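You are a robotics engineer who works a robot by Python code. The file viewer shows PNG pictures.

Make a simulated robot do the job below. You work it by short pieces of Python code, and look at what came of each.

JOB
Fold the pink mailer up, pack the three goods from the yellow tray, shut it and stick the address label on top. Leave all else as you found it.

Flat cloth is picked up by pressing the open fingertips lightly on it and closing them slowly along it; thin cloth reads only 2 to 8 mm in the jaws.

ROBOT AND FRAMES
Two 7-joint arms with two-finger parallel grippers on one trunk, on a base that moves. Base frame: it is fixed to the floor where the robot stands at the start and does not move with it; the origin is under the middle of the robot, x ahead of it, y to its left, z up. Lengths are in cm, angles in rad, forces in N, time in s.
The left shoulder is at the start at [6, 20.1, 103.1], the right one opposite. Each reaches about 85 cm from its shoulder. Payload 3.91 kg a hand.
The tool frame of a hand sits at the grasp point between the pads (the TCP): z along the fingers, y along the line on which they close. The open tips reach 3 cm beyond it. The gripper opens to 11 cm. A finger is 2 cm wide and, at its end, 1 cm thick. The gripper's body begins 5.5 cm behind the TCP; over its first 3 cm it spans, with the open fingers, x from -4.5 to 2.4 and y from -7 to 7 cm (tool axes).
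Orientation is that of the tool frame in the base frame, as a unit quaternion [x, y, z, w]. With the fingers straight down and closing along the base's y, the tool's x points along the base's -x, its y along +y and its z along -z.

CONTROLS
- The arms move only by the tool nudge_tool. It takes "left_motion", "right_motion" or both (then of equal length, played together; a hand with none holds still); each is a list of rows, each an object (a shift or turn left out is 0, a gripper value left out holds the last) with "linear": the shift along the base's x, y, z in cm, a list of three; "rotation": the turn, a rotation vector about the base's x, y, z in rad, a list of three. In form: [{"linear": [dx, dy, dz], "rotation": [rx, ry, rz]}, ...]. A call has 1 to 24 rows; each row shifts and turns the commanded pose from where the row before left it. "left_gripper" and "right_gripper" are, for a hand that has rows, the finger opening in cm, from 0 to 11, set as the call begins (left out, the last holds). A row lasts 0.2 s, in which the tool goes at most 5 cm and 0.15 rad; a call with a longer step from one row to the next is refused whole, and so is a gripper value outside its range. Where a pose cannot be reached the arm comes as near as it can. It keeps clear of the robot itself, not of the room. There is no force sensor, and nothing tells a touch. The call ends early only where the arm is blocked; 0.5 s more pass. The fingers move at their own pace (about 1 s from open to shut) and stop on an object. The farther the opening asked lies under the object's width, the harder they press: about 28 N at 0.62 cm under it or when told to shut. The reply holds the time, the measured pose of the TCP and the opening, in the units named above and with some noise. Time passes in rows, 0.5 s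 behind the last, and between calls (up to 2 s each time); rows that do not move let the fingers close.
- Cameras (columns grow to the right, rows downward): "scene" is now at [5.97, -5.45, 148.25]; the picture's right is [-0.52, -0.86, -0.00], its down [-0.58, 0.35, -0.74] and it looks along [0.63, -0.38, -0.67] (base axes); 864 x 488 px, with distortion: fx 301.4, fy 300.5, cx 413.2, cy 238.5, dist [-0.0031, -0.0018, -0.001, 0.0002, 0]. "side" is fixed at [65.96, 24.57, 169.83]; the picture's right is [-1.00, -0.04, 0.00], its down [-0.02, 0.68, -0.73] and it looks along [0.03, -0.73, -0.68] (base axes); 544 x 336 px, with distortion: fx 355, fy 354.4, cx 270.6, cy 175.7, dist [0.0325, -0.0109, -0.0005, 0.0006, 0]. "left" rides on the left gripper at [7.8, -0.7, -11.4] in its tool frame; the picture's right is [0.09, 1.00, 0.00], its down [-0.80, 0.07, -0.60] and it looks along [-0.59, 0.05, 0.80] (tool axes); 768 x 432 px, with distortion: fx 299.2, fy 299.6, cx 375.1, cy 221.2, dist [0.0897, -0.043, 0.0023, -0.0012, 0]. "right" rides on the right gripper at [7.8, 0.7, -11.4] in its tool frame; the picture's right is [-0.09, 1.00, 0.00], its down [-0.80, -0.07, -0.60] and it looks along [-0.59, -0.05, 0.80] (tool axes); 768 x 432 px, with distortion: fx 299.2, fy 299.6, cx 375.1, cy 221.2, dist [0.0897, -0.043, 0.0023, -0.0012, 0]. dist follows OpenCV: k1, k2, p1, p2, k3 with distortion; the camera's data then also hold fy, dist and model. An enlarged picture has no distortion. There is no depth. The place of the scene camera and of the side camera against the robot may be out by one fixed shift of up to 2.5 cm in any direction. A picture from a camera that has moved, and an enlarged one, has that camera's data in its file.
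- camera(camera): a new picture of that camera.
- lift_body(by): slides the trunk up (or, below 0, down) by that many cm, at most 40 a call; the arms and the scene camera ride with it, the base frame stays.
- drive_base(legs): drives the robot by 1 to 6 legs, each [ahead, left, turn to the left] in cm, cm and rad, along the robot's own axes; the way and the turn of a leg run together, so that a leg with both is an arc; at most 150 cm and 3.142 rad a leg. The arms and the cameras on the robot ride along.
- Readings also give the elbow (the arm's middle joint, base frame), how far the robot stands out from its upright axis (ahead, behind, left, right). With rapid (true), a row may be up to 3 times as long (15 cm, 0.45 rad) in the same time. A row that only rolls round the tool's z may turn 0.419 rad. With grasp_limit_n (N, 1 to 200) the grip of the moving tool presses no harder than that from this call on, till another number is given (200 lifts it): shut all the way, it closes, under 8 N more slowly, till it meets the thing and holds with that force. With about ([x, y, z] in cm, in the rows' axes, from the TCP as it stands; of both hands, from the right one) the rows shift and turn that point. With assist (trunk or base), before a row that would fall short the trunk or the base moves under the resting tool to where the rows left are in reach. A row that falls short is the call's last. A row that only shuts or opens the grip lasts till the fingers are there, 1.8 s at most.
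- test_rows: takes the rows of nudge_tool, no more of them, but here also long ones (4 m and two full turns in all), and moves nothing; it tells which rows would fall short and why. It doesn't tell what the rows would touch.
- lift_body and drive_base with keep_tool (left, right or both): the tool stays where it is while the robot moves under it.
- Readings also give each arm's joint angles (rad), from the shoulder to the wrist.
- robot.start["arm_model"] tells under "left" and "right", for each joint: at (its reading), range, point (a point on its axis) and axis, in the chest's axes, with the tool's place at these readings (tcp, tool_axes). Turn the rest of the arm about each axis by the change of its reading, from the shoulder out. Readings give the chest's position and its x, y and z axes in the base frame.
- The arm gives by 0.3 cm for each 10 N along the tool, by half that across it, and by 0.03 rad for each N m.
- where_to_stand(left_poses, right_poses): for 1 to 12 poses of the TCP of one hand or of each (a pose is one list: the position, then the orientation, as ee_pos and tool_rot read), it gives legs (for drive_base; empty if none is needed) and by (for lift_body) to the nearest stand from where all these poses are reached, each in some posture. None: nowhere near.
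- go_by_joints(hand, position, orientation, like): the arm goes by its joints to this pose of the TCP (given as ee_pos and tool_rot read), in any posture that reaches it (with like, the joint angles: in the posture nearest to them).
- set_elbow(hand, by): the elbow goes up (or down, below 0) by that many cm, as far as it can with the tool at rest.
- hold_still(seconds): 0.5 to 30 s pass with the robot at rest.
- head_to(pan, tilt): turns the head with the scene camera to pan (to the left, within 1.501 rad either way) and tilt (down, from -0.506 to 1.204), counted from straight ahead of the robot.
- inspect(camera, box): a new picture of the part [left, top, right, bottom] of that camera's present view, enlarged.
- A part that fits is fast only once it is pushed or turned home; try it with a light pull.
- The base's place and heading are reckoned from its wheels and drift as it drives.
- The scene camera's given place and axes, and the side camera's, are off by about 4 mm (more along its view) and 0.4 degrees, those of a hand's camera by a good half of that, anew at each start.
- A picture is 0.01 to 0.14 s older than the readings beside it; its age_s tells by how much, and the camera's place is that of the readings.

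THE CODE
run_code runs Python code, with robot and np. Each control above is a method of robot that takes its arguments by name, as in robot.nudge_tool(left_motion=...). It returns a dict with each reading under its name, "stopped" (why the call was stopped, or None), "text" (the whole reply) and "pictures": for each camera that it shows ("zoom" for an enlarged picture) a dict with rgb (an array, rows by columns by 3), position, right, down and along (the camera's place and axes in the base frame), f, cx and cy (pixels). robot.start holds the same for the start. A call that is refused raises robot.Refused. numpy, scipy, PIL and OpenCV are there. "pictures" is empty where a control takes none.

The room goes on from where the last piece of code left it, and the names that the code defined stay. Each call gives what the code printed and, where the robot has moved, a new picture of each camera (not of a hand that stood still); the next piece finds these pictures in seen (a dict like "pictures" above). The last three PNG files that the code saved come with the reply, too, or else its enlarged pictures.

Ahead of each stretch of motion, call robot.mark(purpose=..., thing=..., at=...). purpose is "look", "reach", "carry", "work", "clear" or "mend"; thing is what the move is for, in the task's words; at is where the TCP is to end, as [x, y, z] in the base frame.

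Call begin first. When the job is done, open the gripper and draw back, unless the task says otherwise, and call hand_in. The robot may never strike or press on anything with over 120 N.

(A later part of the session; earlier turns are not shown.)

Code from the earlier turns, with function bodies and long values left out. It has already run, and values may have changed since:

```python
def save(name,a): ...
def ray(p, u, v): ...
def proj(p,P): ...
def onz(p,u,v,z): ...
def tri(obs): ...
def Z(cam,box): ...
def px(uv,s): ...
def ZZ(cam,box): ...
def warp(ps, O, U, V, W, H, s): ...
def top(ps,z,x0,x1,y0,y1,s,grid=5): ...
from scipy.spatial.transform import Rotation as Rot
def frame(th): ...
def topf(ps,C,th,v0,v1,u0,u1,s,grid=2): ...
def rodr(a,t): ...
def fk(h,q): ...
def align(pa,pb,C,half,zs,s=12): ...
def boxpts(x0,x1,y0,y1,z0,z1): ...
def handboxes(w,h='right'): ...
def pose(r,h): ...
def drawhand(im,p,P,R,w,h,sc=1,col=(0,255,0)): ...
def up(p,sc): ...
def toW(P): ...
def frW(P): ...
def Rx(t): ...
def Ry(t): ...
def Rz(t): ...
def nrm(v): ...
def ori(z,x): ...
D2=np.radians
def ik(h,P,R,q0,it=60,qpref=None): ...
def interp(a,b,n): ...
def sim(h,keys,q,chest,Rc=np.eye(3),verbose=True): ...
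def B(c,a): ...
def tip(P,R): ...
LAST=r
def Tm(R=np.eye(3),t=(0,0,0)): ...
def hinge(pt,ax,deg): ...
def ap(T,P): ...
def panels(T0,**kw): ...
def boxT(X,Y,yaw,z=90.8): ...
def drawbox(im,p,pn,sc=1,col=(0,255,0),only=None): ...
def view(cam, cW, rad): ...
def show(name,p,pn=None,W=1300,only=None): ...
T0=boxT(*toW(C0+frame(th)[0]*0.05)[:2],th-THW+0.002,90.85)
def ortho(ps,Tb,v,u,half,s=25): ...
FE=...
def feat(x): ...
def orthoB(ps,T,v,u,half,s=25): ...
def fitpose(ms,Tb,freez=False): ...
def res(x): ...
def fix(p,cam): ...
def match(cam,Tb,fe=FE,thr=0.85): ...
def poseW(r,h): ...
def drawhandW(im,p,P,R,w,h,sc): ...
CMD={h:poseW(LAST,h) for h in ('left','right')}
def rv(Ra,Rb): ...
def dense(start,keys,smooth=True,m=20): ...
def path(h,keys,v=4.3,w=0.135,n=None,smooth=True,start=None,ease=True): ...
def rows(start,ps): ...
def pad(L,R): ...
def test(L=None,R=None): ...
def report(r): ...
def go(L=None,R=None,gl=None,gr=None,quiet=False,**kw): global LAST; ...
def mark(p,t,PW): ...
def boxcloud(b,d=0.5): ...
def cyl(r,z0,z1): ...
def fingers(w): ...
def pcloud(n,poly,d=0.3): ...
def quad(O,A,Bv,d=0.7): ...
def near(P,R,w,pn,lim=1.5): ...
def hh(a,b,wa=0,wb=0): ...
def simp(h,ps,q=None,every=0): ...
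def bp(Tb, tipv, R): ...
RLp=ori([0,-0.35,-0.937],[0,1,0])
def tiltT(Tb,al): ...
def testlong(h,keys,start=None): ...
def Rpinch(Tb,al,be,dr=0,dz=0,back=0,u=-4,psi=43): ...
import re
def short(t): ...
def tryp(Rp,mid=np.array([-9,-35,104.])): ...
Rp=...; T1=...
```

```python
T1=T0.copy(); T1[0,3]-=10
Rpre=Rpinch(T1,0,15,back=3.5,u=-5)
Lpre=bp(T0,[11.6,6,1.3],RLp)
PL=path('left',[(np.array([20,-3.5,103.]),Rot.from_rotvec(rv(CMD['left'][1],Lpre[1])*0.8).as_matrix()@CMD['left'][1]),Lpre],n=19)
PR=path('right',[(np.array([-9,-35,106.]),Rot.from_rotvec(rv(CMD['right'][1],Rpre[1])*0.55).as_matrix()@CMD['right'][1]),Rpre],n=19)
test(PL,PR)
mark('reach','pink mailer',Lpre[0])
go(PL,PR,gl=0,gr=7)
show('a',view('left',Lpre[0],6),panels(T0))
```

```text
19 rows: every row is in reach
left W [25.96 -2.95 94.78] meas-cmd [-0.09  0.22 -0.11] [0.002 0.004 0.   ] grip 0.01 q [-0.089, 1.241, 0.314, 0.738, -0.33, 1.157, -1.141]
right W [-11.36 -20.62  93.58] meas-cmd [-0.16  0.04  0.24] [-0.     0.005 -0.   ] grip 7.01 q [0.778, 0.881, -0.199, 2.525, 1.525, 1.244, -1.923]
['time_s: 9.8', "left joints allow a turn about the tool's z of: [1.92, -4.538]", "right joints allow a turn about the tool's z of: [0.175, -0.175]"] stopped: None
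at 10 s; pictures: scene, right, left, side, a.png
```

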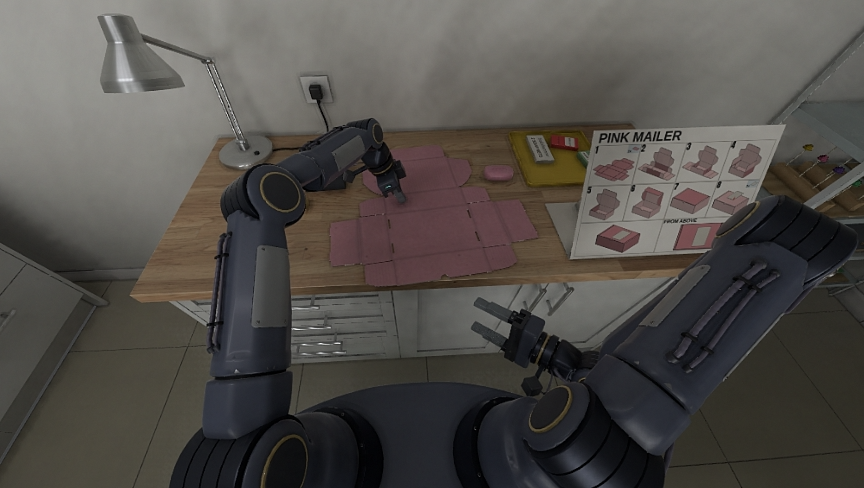

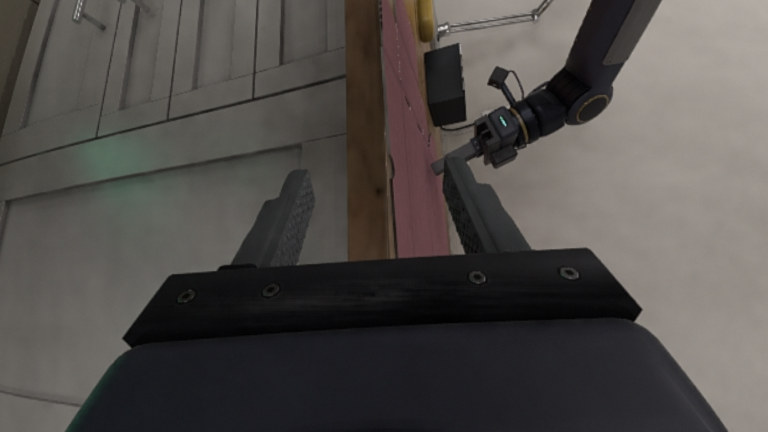

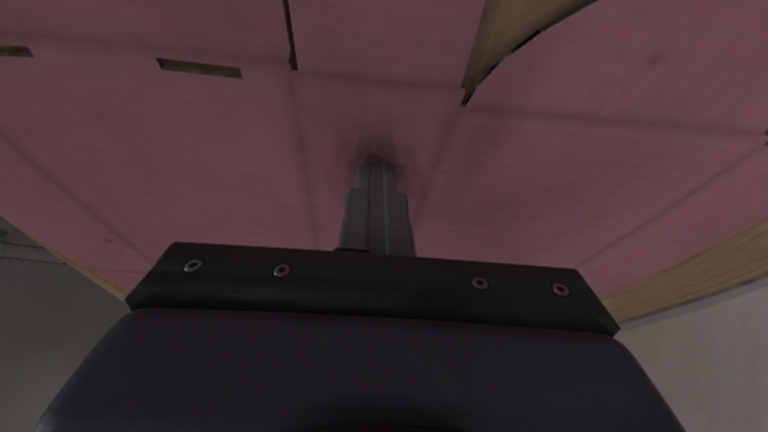

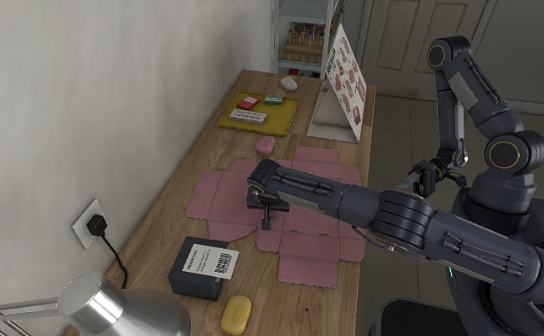

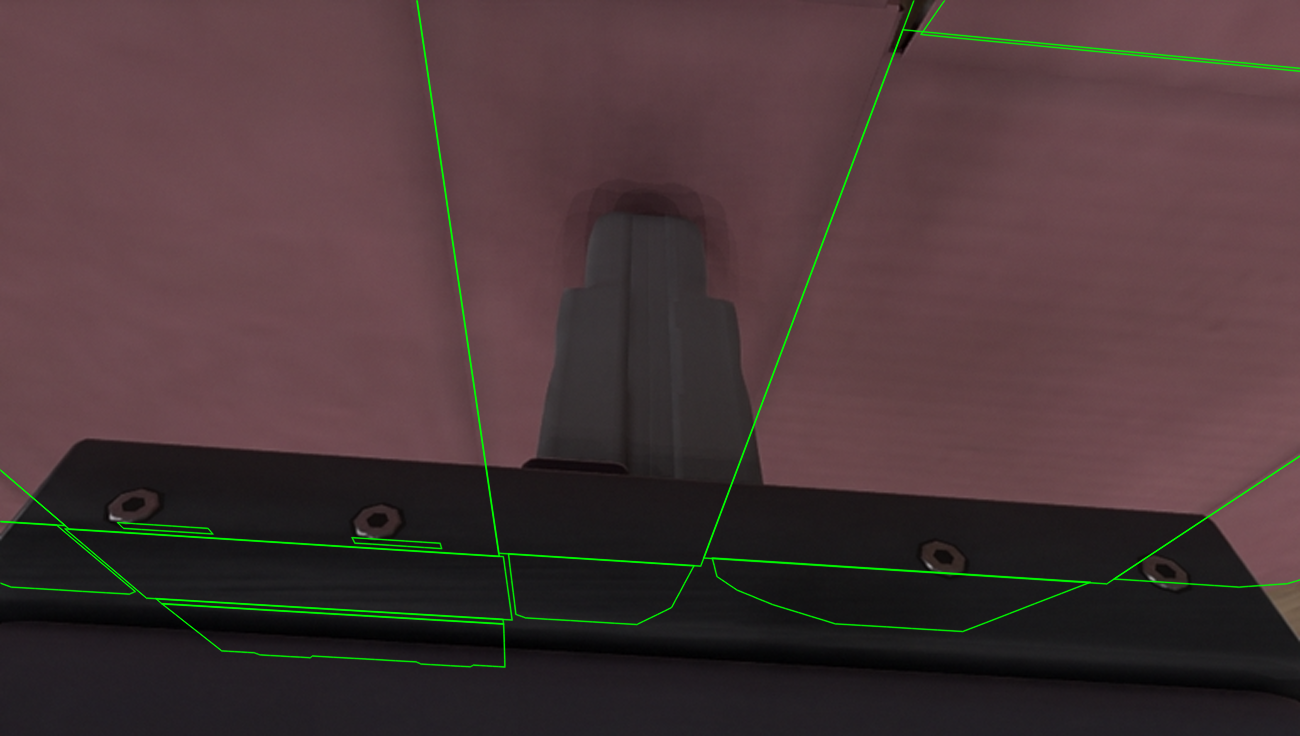

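```python
ml=match('left',T0,[(4.05,11.2),(7.8,11.8),(15.1,11.5),(-4.05,11.2),(15.5,12.5)],0.7)
print([(m[0],m[1],m[4],round(float(m[5]),2),round(float(m[6]),2)) for m in ml])
print(fitpose(ml,T0,True))
p=view('right',ap(T0,[-14.9,0,0]),4); show('a',p,panels(T0),only=['F','feL','base'])
p=view('right',[26,-4,91],3.5); sc=show('b',p)
im=up(p,sc); drawhandW(im,p,*poseW(LAST,'left'),0,'left',sc); drawbox(im,p,panels(T0),sc,only=['B']); save('b.png',im)
p=fix(robot.camera(camera='left')['pictures']['left'],'left'); show('c',p,panels(T0))
```

```text
[(4.05, 11.2, 0.99, -0.2, -0.4), (7.8, 11.8, 0.99, -0.2, -0.4), (15.1, 11.5, 0.99, -0.2, -0.44), (15.5, 12.5, 0.99, -0.2, -0.4)]
(array([-0.22133178, -0.39020101, -0.00180127,  0.00076325]), np.float64(0.00736670207242526))
at 10 s; pictures: a.png, b.png, c.png
```

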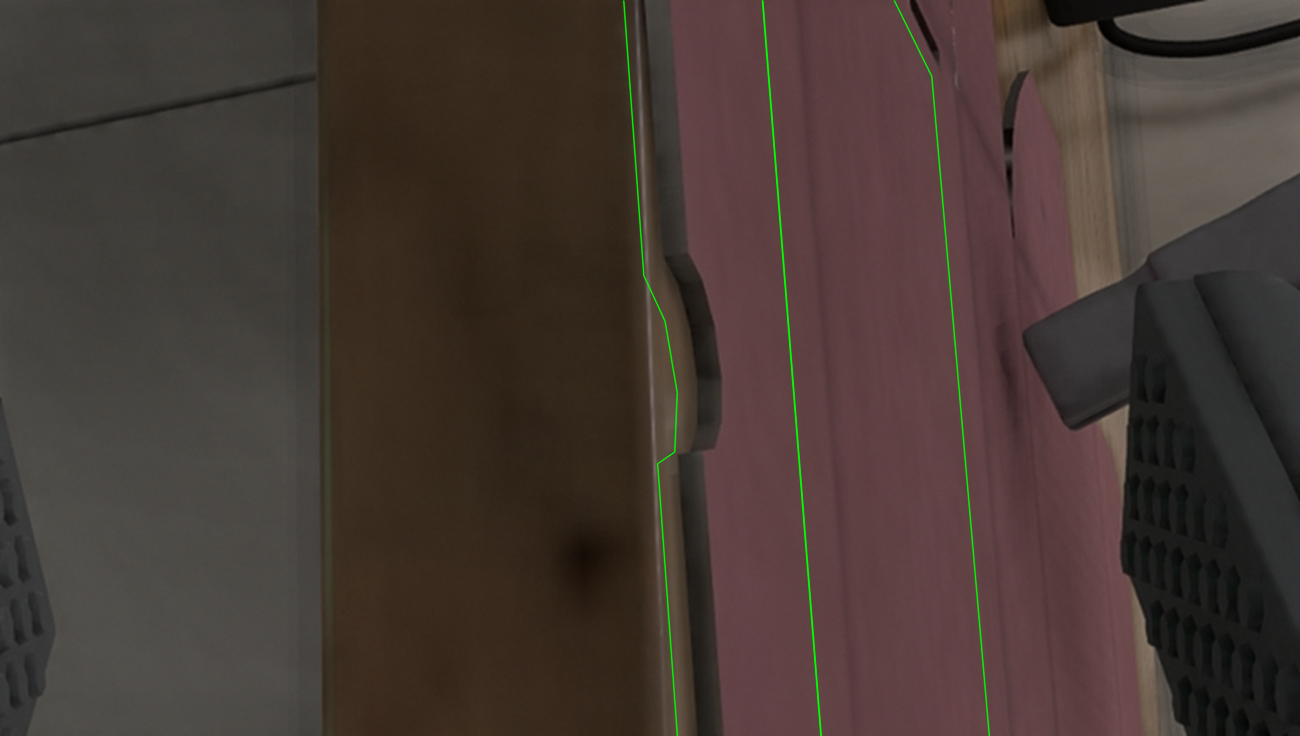

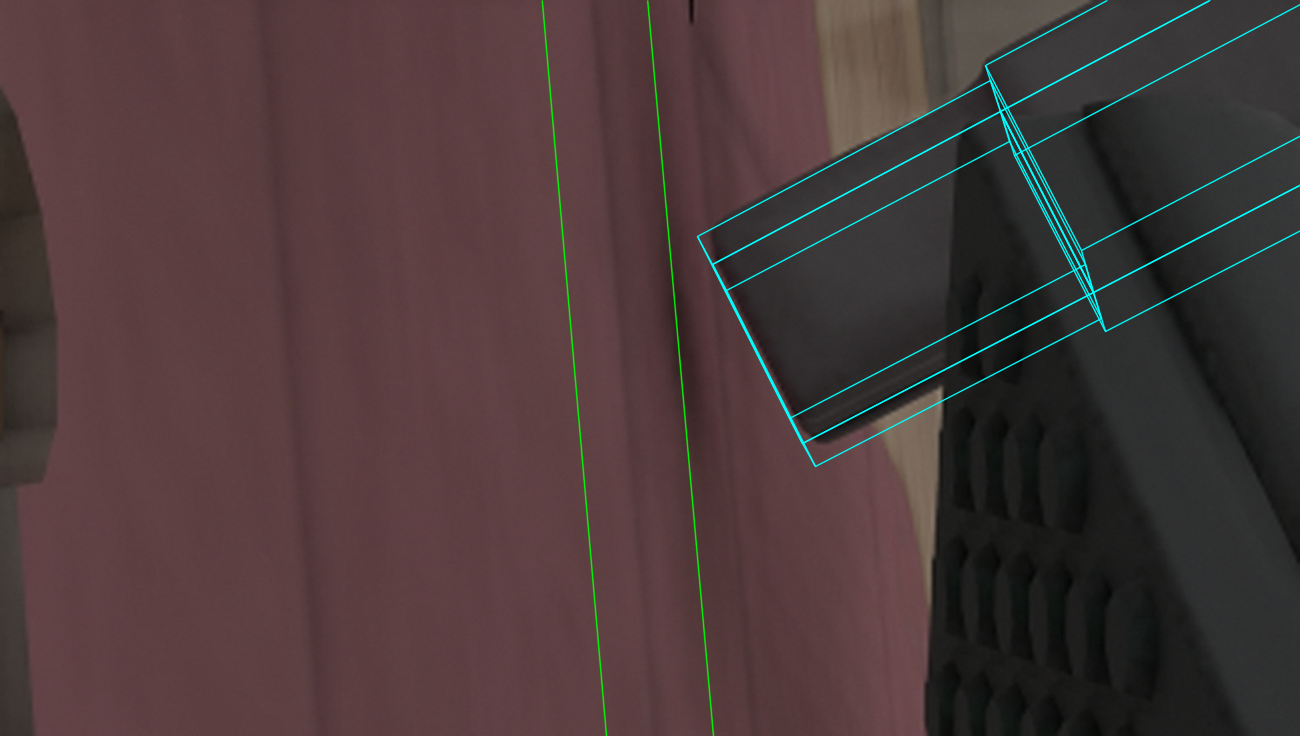

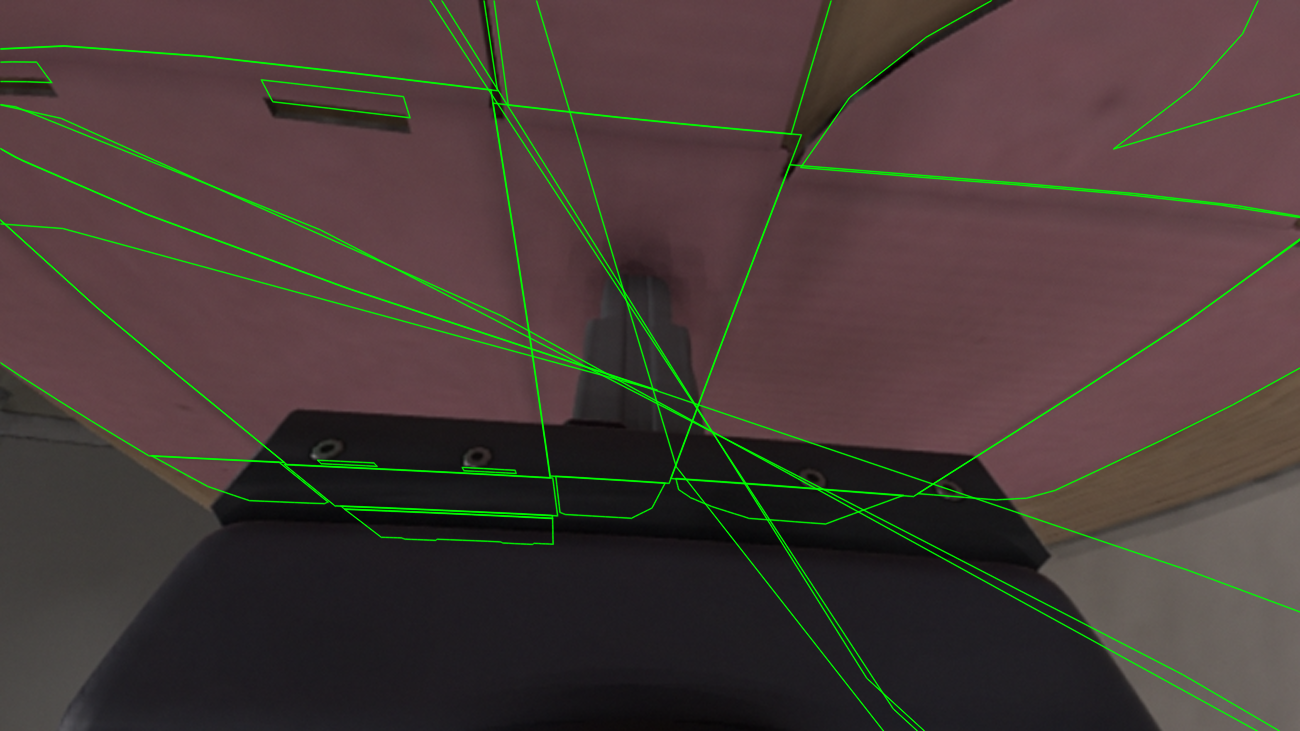

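```python
T0[2,3]=91.05
Pp=CMD['left'][0]+np.array([0,0,-0.85]); Rp=CMD['left'][1]
PL=path('left',[(Pp,Rp)],v=0.45,ease=False)
PL+=path('left',[(Pp+np.array([-10,0,0]),Rp)],v=1.7,start=PL[-1])
mark('work','pink mailer',PL[-1][0])
go(PL,None)
T1=T0.copy(); T1[0,3]-=10
show('a',view('scene',[10,-11,91],17),panels(T1))
```

```text
left W [16.08 -3.07 94.42] meas-cmd [0.02 0.11 0.38] [-0.    -0.006  0.005] grip 0.01 q [-0.058, 0.969, 0.297, 1.349, -0.342, 0.824, -1.009]
right W [-11.36 -20.62  93.57] meas-cmd [-0.16  0.04  0.23] [-0.     0.005 -0.   ] grip 7.01 q [0.777, 0.881, -0.197, 2.524, 1.527, 1.244, -1.922]
['time_s: 12.0', "left joints allow a turn about the tool's z of: [2.443, -4.887]"] stopped: None
at 12 s; pictures: scene, left, side, a.png
```

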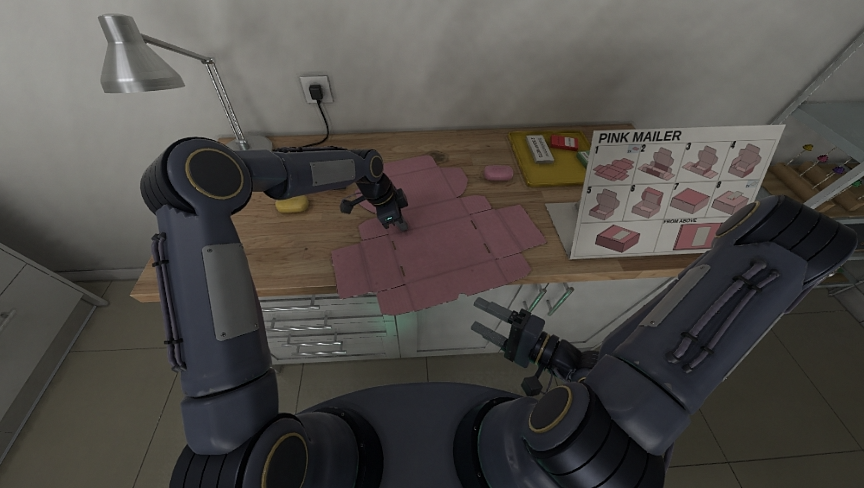

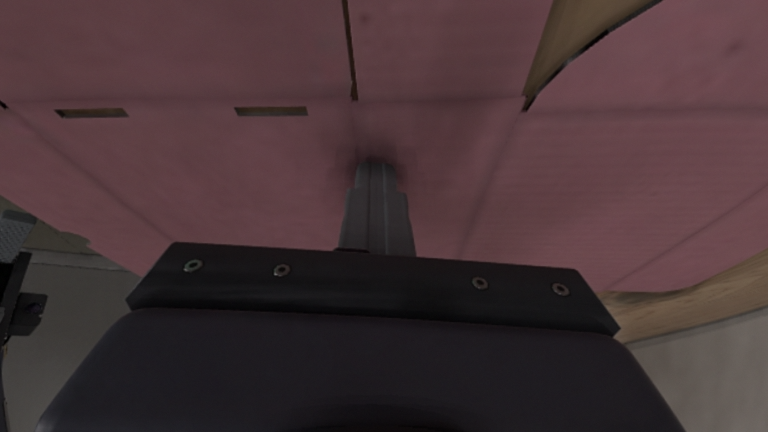

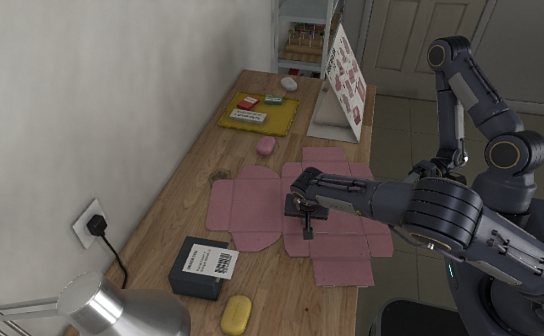

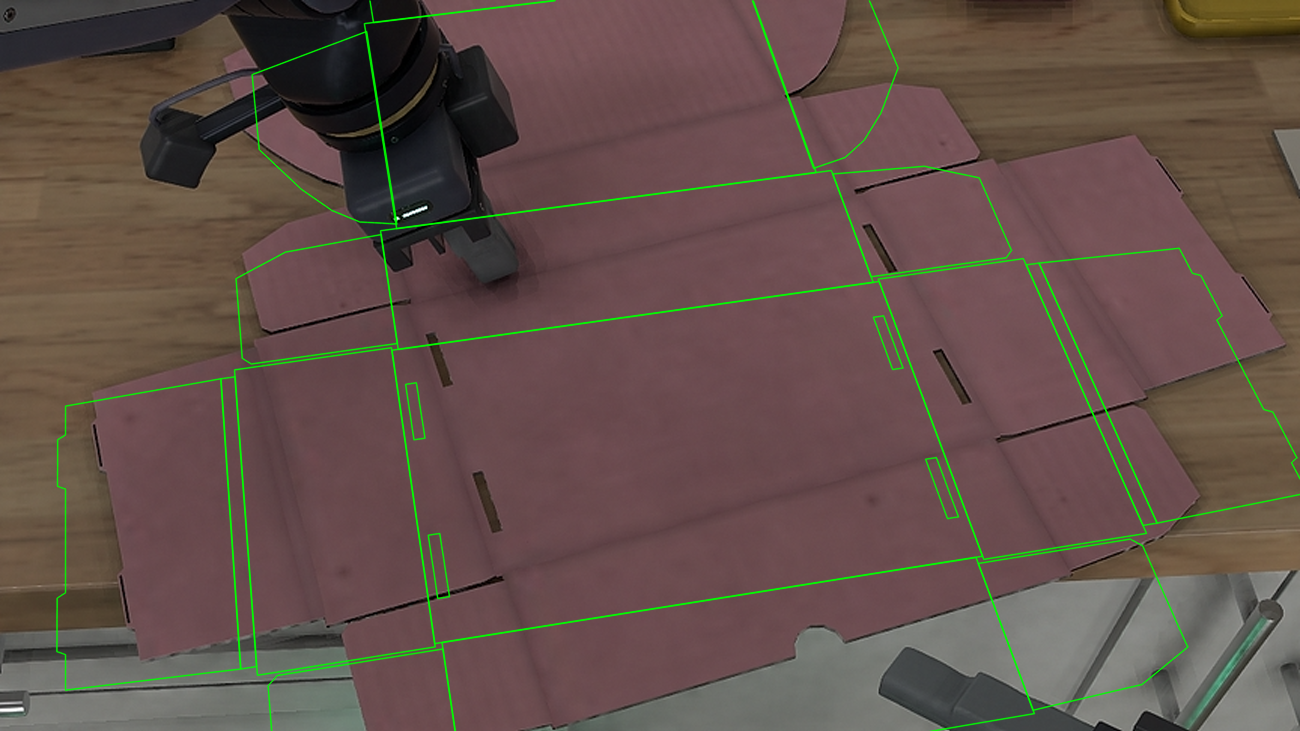

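```python
def pose2(Tb): return Tb[:3,3].round(2),round(float(np.arctan2(Tb[1,0],Tb[0,0])),4)
def refine(Tb,cams,fe=FE,thr=0.85,z=False):
    ms={c:match(c,Tb,fe,thr) for c in cams}
    for c in cams:
        if len(ms[c])>=2:
            x,e=fitpose(ms[c],Tb); print(c,len(ms[c]),pose2(Tb@Tm(Rz(x[2]),(x[0],x[1],0))),round(e,3))
    x,e=fitpose(sum(ms.values(),[]),Tb,z); Tn=Tb@Tm(Rz(x[2]),(x[0],x[1],x[3])); print('all',pose2(Tn),round(e,3)); return Tn
p=view('scene',[10,-11,91],17); sc=1300/864
A=[toW(onz(p,*px(uv,sc),91.05)) for uv in ((439,360),(487,502),(880,248),(952,376))]
c=np.mean(A,0); d=(A[0]+A[1]-A[2]-A[3]); T1=boxT(c[0],c[1],np.arctan2(-d[0],d[1]),91.05); print(pose2(T1))
T1=refine(T1,['scene','side','left'],z=True)
Lt=CMD['left'][0]+3*CMD['left'][1][:,2]; print('L tip in box',ap(np.linalg.inv(T1),Lt))
for u in (-11.5,-5,0,11.5): print(u,ap(T1,[-14.9,u,0]).round(1),ap(T1,[-7.65,u,0]).round(1),ap(T1,[7.65,u,0]).round(1))
show('a',view('right',ap(T1,[-14.9,-2,0]),5),panels(T1),only=['F','base'])
```

```text
(array([  9.74, -12.97,  91.05]), 0.2522)
scene 16 (array([  9.69, -12.97,  91.05]), 0.2576) 0.035
side 18 (array([  9.81, -12.82,  91.05]), 0.2572) 0.027
left 5 (array([  9.65, -13.46,  91.05]), 0.2576) 0.073
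all (array([  9.82, -13.01,  90.88]), 0.2577) 0.094
L tip in box [8.39131886 6.88318832 0.35035994]
-11.5 [ -1.7 -27.9  90.9] [  5.4 -26.1  90.9] [ 20.1 -22.2  90.9]
-5 [ -3.3 -21.6  90.9] [  3.7 -19.8  90.9] [ 18.5 -15.9  90.9]
0 [ -4.6 -16.8  90.9] [  2.4 -15.   90.9] [ 17.2 -11.1  90.9]
11.5 [-7.5 -5.7 90.9] [-0.5 -3.8 90.9] [14.3  0.1 90.9]
at 12 s; pictures: a.png
```

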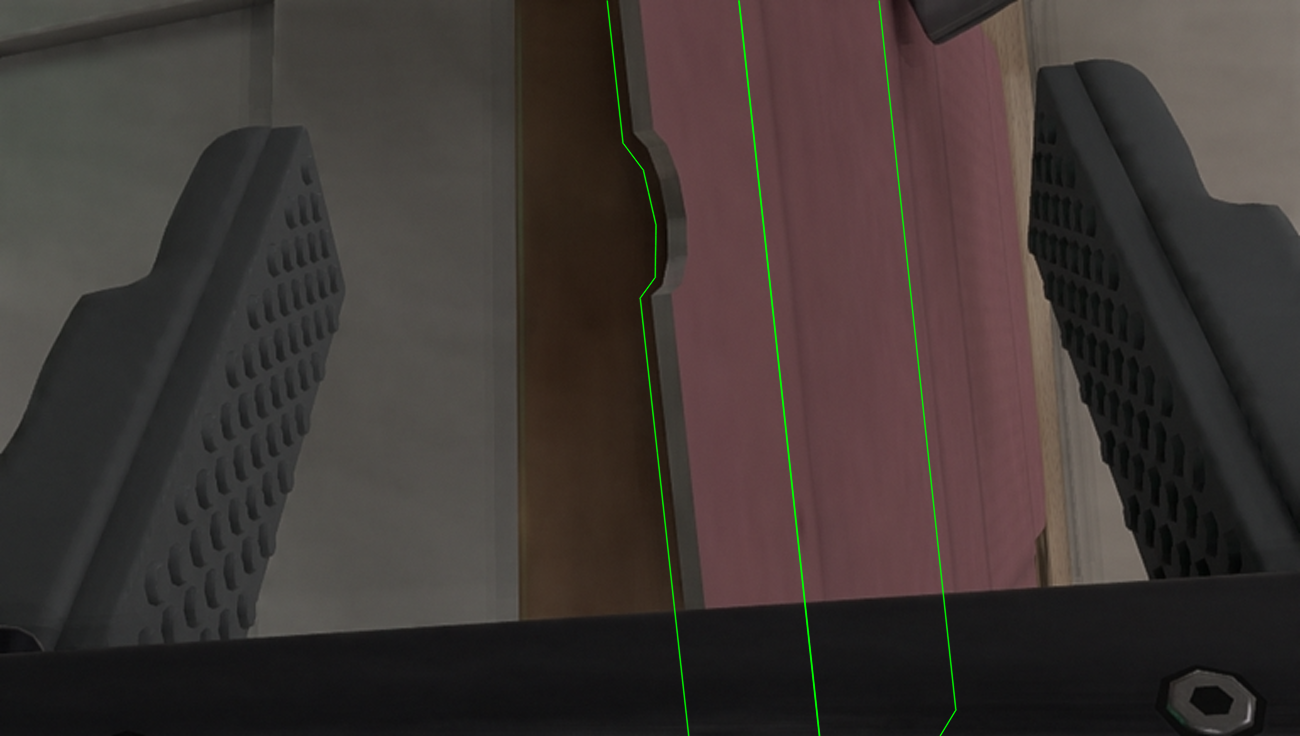

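```python
def hands(cam,h,name,rad=5,w=None,P=None,pn=None):
    Pc,Rc=P or CMD[h]; p=view(cam,Pc+1.5*Rc[:,2],rad); sc=1000/p['rgb'].shape[1]; im=up(p,sc)
    drawhandW(im,p,Pc,Rc,LAST[h+'_grip_width'] if w is None else w,h,sc)
    if pn: drawbox(im,p,pn,sc)
    save(name+'.png',im)
hands('scene','right','a'); hands('side','right','b'); hands('scene','left','c',3.5)
T1[:3,3]=[9.72,-12.97,90.92]
T2=boxT(5.3,-11.5,0.1,90.92)
UP=-3.5
ks=[Rpinch(T1,0,15,u=UP),Rpinch(T2,0,15,u=UP)]+[Rpinch(T2,a,b,u=UP) for a,b in ((10,23),(20,32),(30,40),(45,50),(60,62),(75,75),(90,90),(100,98),(113,107))]
print(testlong('right',ks)); print(near(*ks[0],7,panels(T1),2.5),near(*ks[0],0.2,panels(T1,F=15),2.5))
```

```text
every row is in reach
['body-F 1.5', 'body-feR 1.1', 'body-TABLE 2.3', 'fing-F 1.7', 'fing-TABLE 1.1'] ['body-F 1.4', 'body-feR 0.9', 'body-TABLE 2.3', 'fing-F 0.0', 'fing-TABLE 0.5']
at 12 s; pictures: scene, side, a.png, b.png, c.png
```

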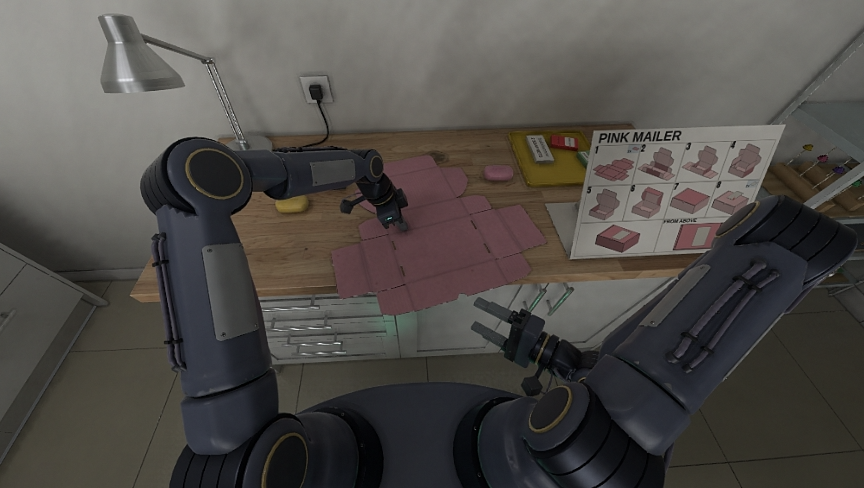

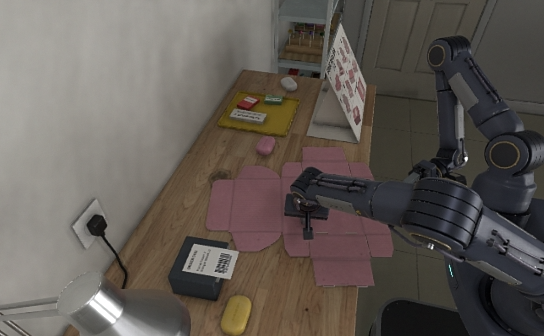

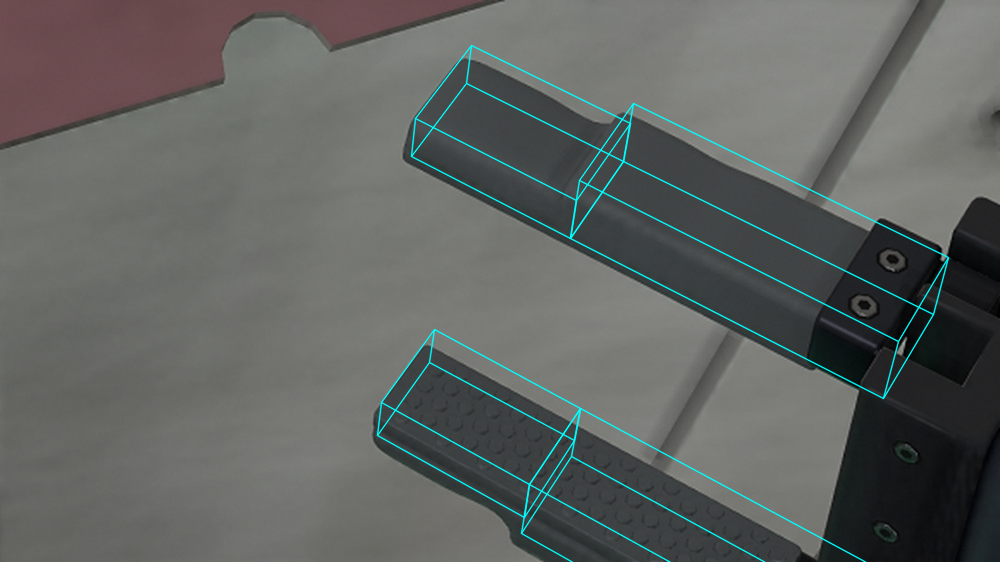

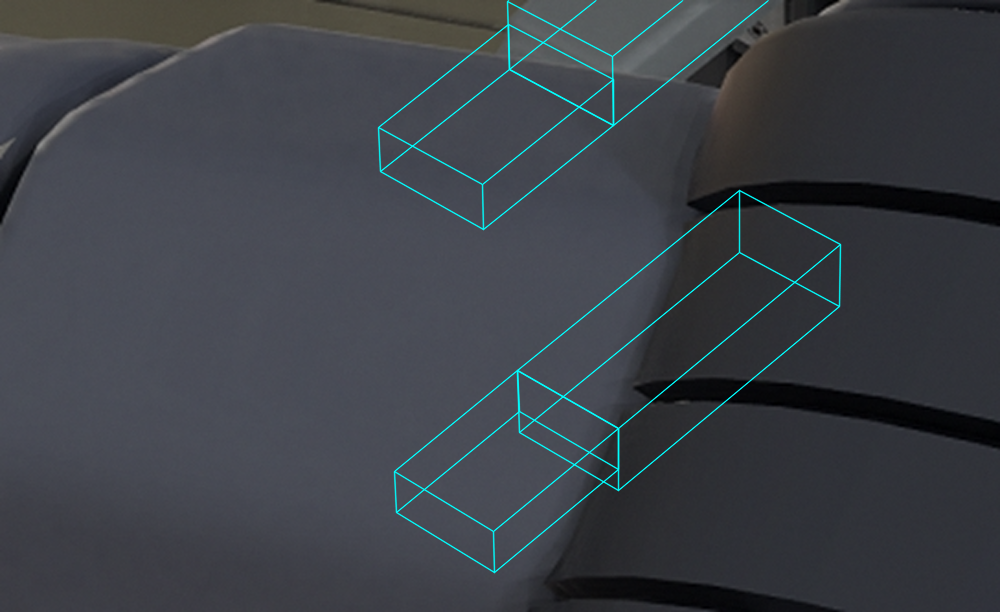

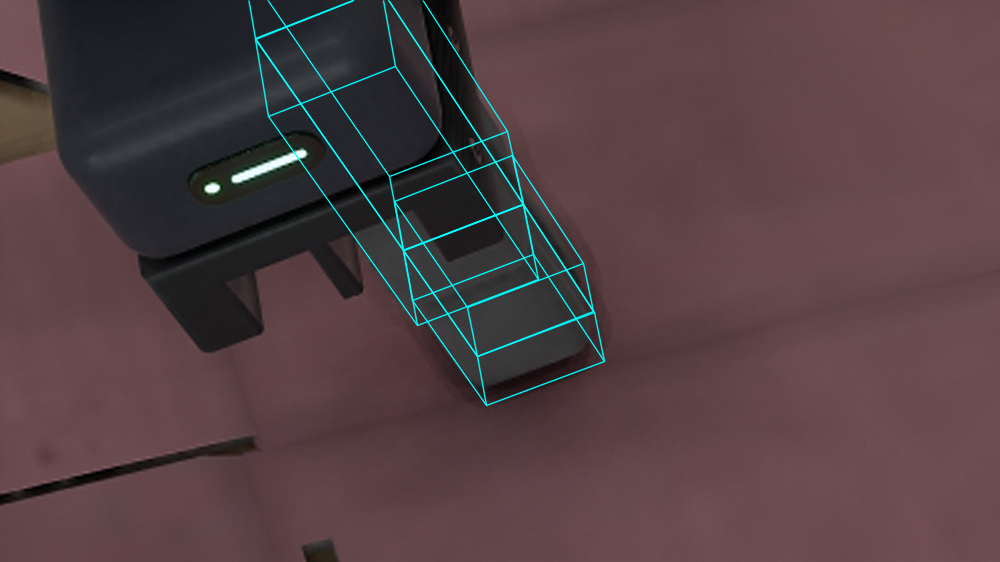

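```python
T1[0,3]+=0.1
Rg=Rpinch(T1,0,15,u=UP)
mark('reach','pink mailer',Rg[0])
go(None,path('right',[Rg],v=2.2),gr=5.5,quiet=True)
go(None,[Rg],gr=0,grasp_limit_n=40)
show('a',view('scene',ap(T1,[-9,-3,0]),9),panels(T1,F=15))
```

```text
left W [16.11 -3.05 94.48] meas-cmd [0.05 0.12 0.44] [ 0.001 -0.005  0.002] grip 0.01 q [-0.058, 0.969, 0.298, 1.351, -0.34, 0.826, -1.009]
right W [ -2.37 -21.92  92.75] meas-cmd [0.09 0.02 0.17] [ 0.003 -0.005 -0.002] grip 0.28 q [0.606, 0.834, -0.112, 2.217, 1.475, 1.182, -1.503]
['time_s: 14.9', "right joints allow a turn about the tool's z of: [4.363, -1.571]"] stopped: None
at 15 s; pictures: scene, right, side, a.png
```

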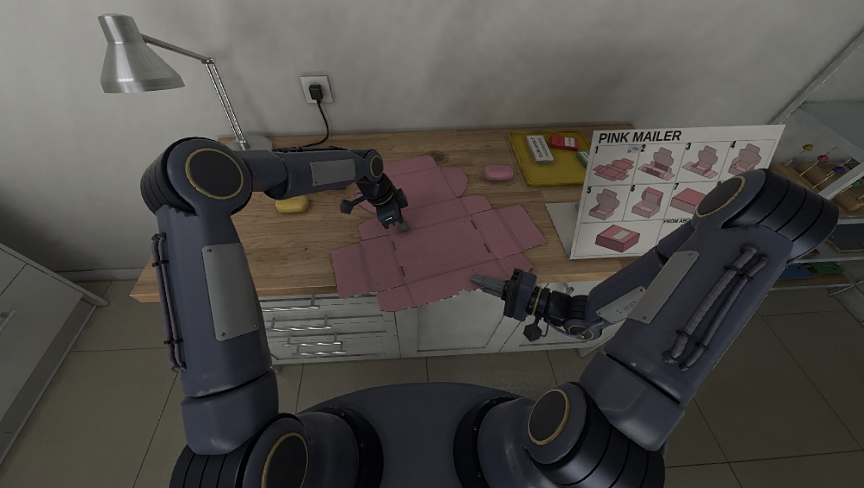

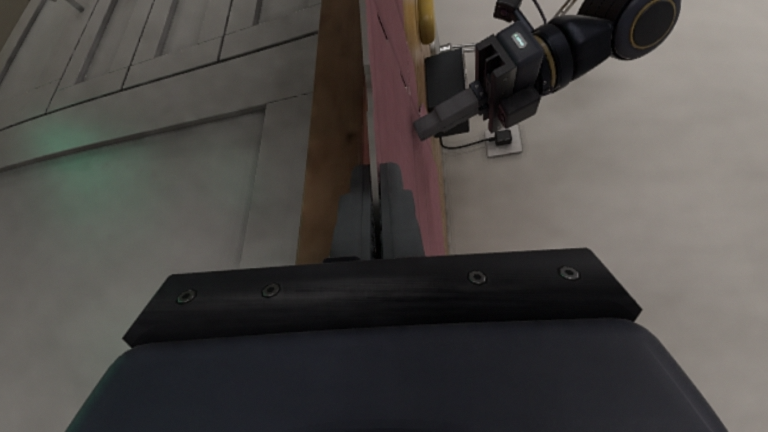

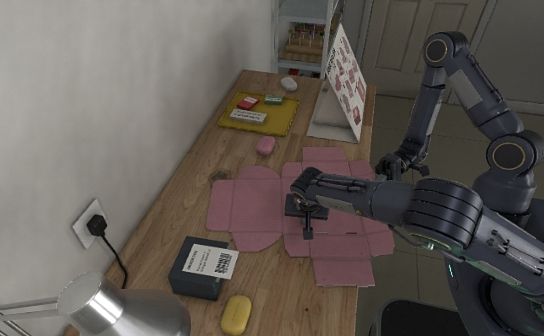

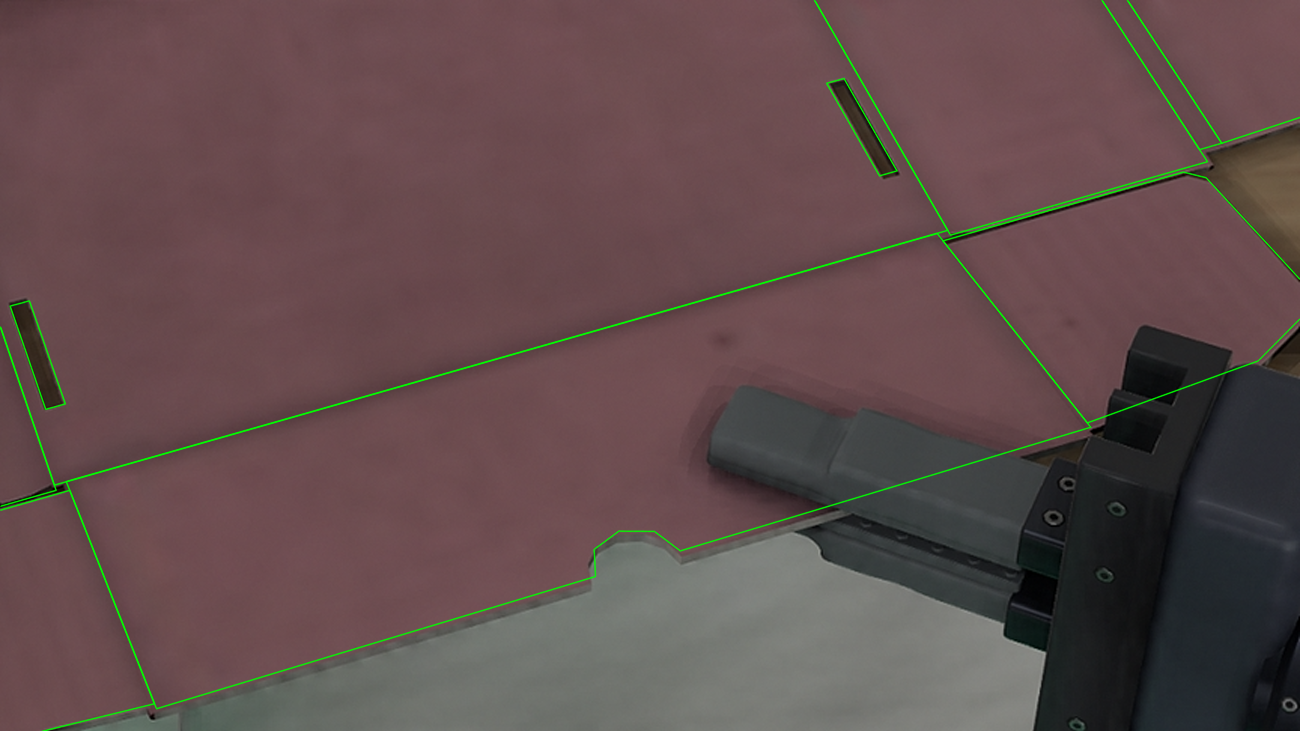

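```python
zL=CMD['left'][0][2]
Lh=bp(T2,[11.9,5.5,0],RLp); Lh[0][2]=zL+0.15
Lup=(CMD['left'][0]+[0,0,1.5],CMD['left'][1]); Lup2=(Lh[0]+[0,0,1.2],Lh[1])
PL=[Lup]+path('left',[Lup2],n=6,start=Lup)+[(Lh[0]+[0,0,0.5],Lh[1]),Lh]
PR=[CMD['right']]+path('right',[Rpinch(T2,0,15,u=UP)],n=6)
print(Lh[0],CMD['left'][0]); test(PL,PR)
mark('work','pink mailer',PR[-1][0])
go(PL,PR)
T2m=refine(T2,['scene','side'],fe=[f for f in FE if f[0]>-8])
show('a',view('scene',[10,-11,91],17),panels(T2,F=15))
```

```text
[16.48666526 -3.79494997 94.19034105] [16.0548878  -3.17508266 94.04034105]
9 rows: every row is in reach
left W [16.34 -3.76 94.41] meas-cmd [-0.15  0.04  0.22] [-0.006 -0.001  0.004] grip 0.01 q [-0.061, 0.988, 0.307, 1.319, -0.339, 0.845, -1.026]
right W [ -8.18 -18.35  92.72] meas-cmd [0.06 0.08 0.14] [ 0.003 -0.009  0.   ] grip 0.28 q [0.695, 0.956, -0.093, 2.487, 1.717, 1.234, -1.962]
['time_s: 17.0', "left joints allow a turn about the tool's z of: [2.269, -4.712]", "right joints allow a turn about the tool's z of: [4.887, -0.175]"] stopped: None
scene 15 (array([  5.2 , -11.4 ,  90.92]), 0.1046) 0.031
side 16 (array([  5.23, -11.37,  90.92]), 0.1045) 0.04
all (array([  5.22, -11.39,  90.92]), 0.1045) 0.037
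at 17 s; pictures: scene, right, left, side, a.png
```

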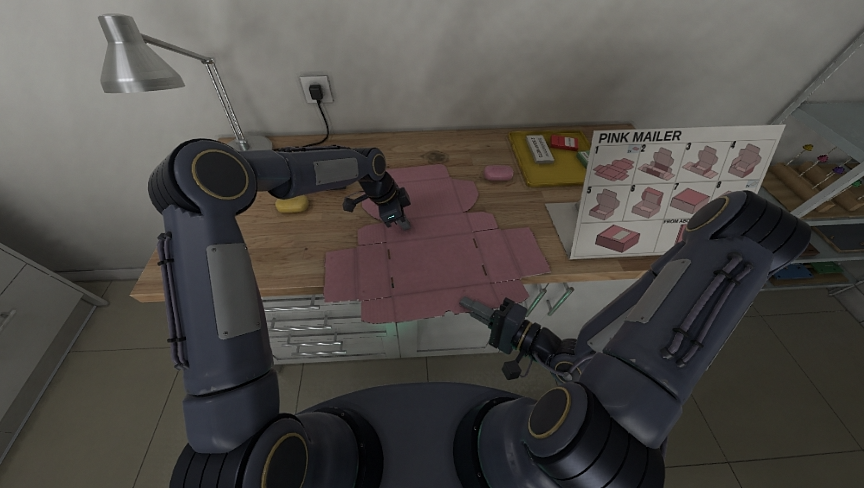

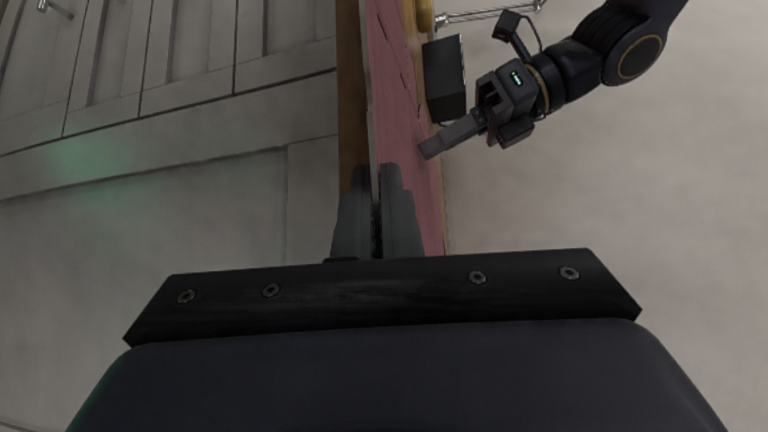

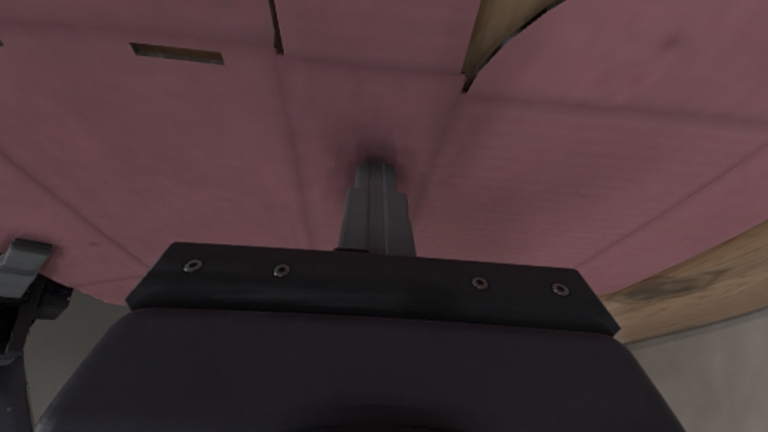

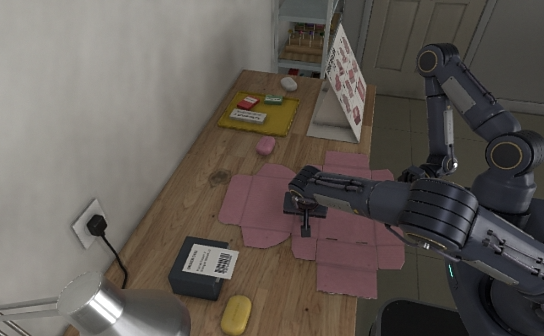

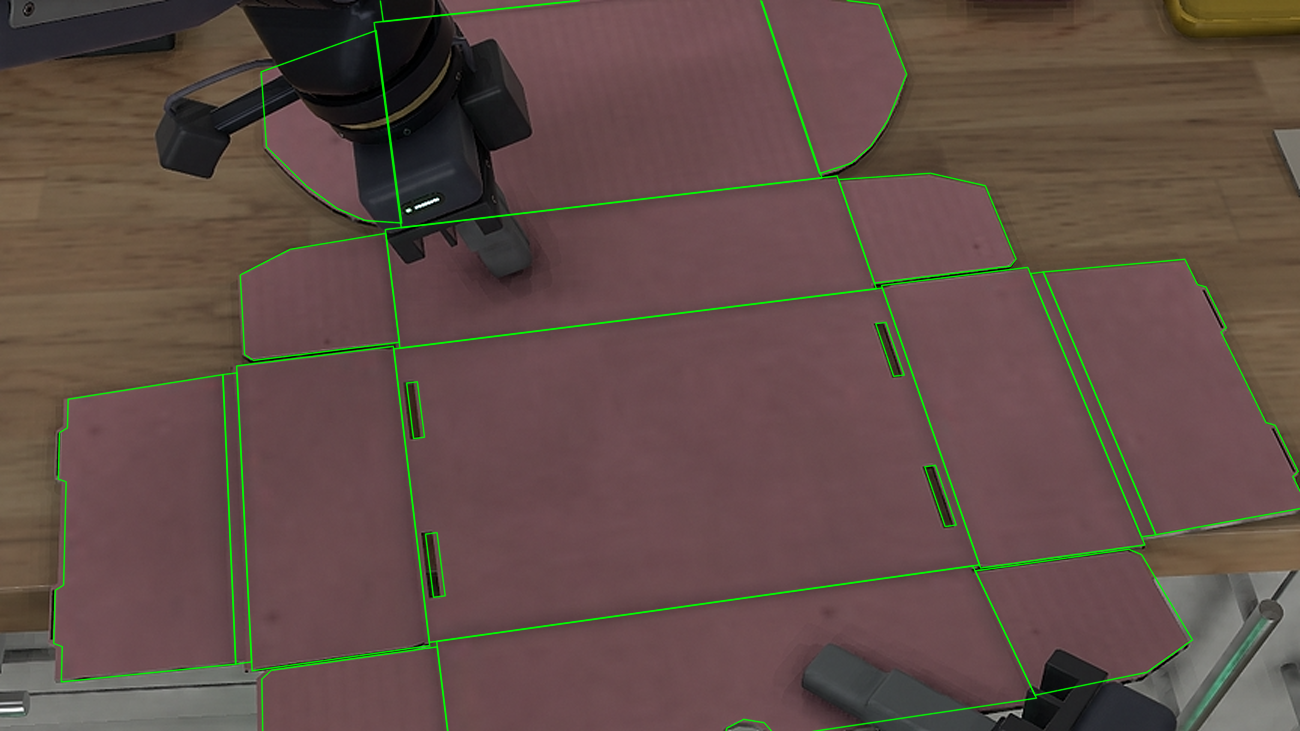

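```python
def be_of(a): return np.interp(a,[0,20,45,63,90,113],[15,31,50,65,91,109])
als=np.r_[2,np.linspace(6,60,11),63]
PR=[Rpinch(T2,a,be_of(a),u=UP) for a in als]
test(None,PR)
mark('work','pink mailer',PR[-1][0])
go(None,PR)
pn=panels(tiltT(T2,63),B=63,F=2)
show('a',view('side',[8,-11,98],17),pn); show('b',view('left',[12,-4,92],8),pn,only=['B','base'])
```

```text
13 rows: every row is in reach
left W [16.37 -3.72 94.48] meas-cmd [-0.12  0.08  0.29] [-0.007 -0.005  0.004] grip 0.01 q [-0.061, 0.986, 0.309, 1.318, -0.339, 0.845, -1.026]
right W [  3.64 -17.2  110.84] meas-cmd [-0.08  0.04  0.27] [-0.003  0.004  0.004] grip 0.27 q [0.08, 0.215, 0.035, 1.951, 0.634, 0.836, 0.803]
['time_s: 20.0', "right joints allow a turn about the tool's z of: [2.269, -5.236]"] stopped: None
at 20 s; pictures: scene, right, side, a.png, b.png
```

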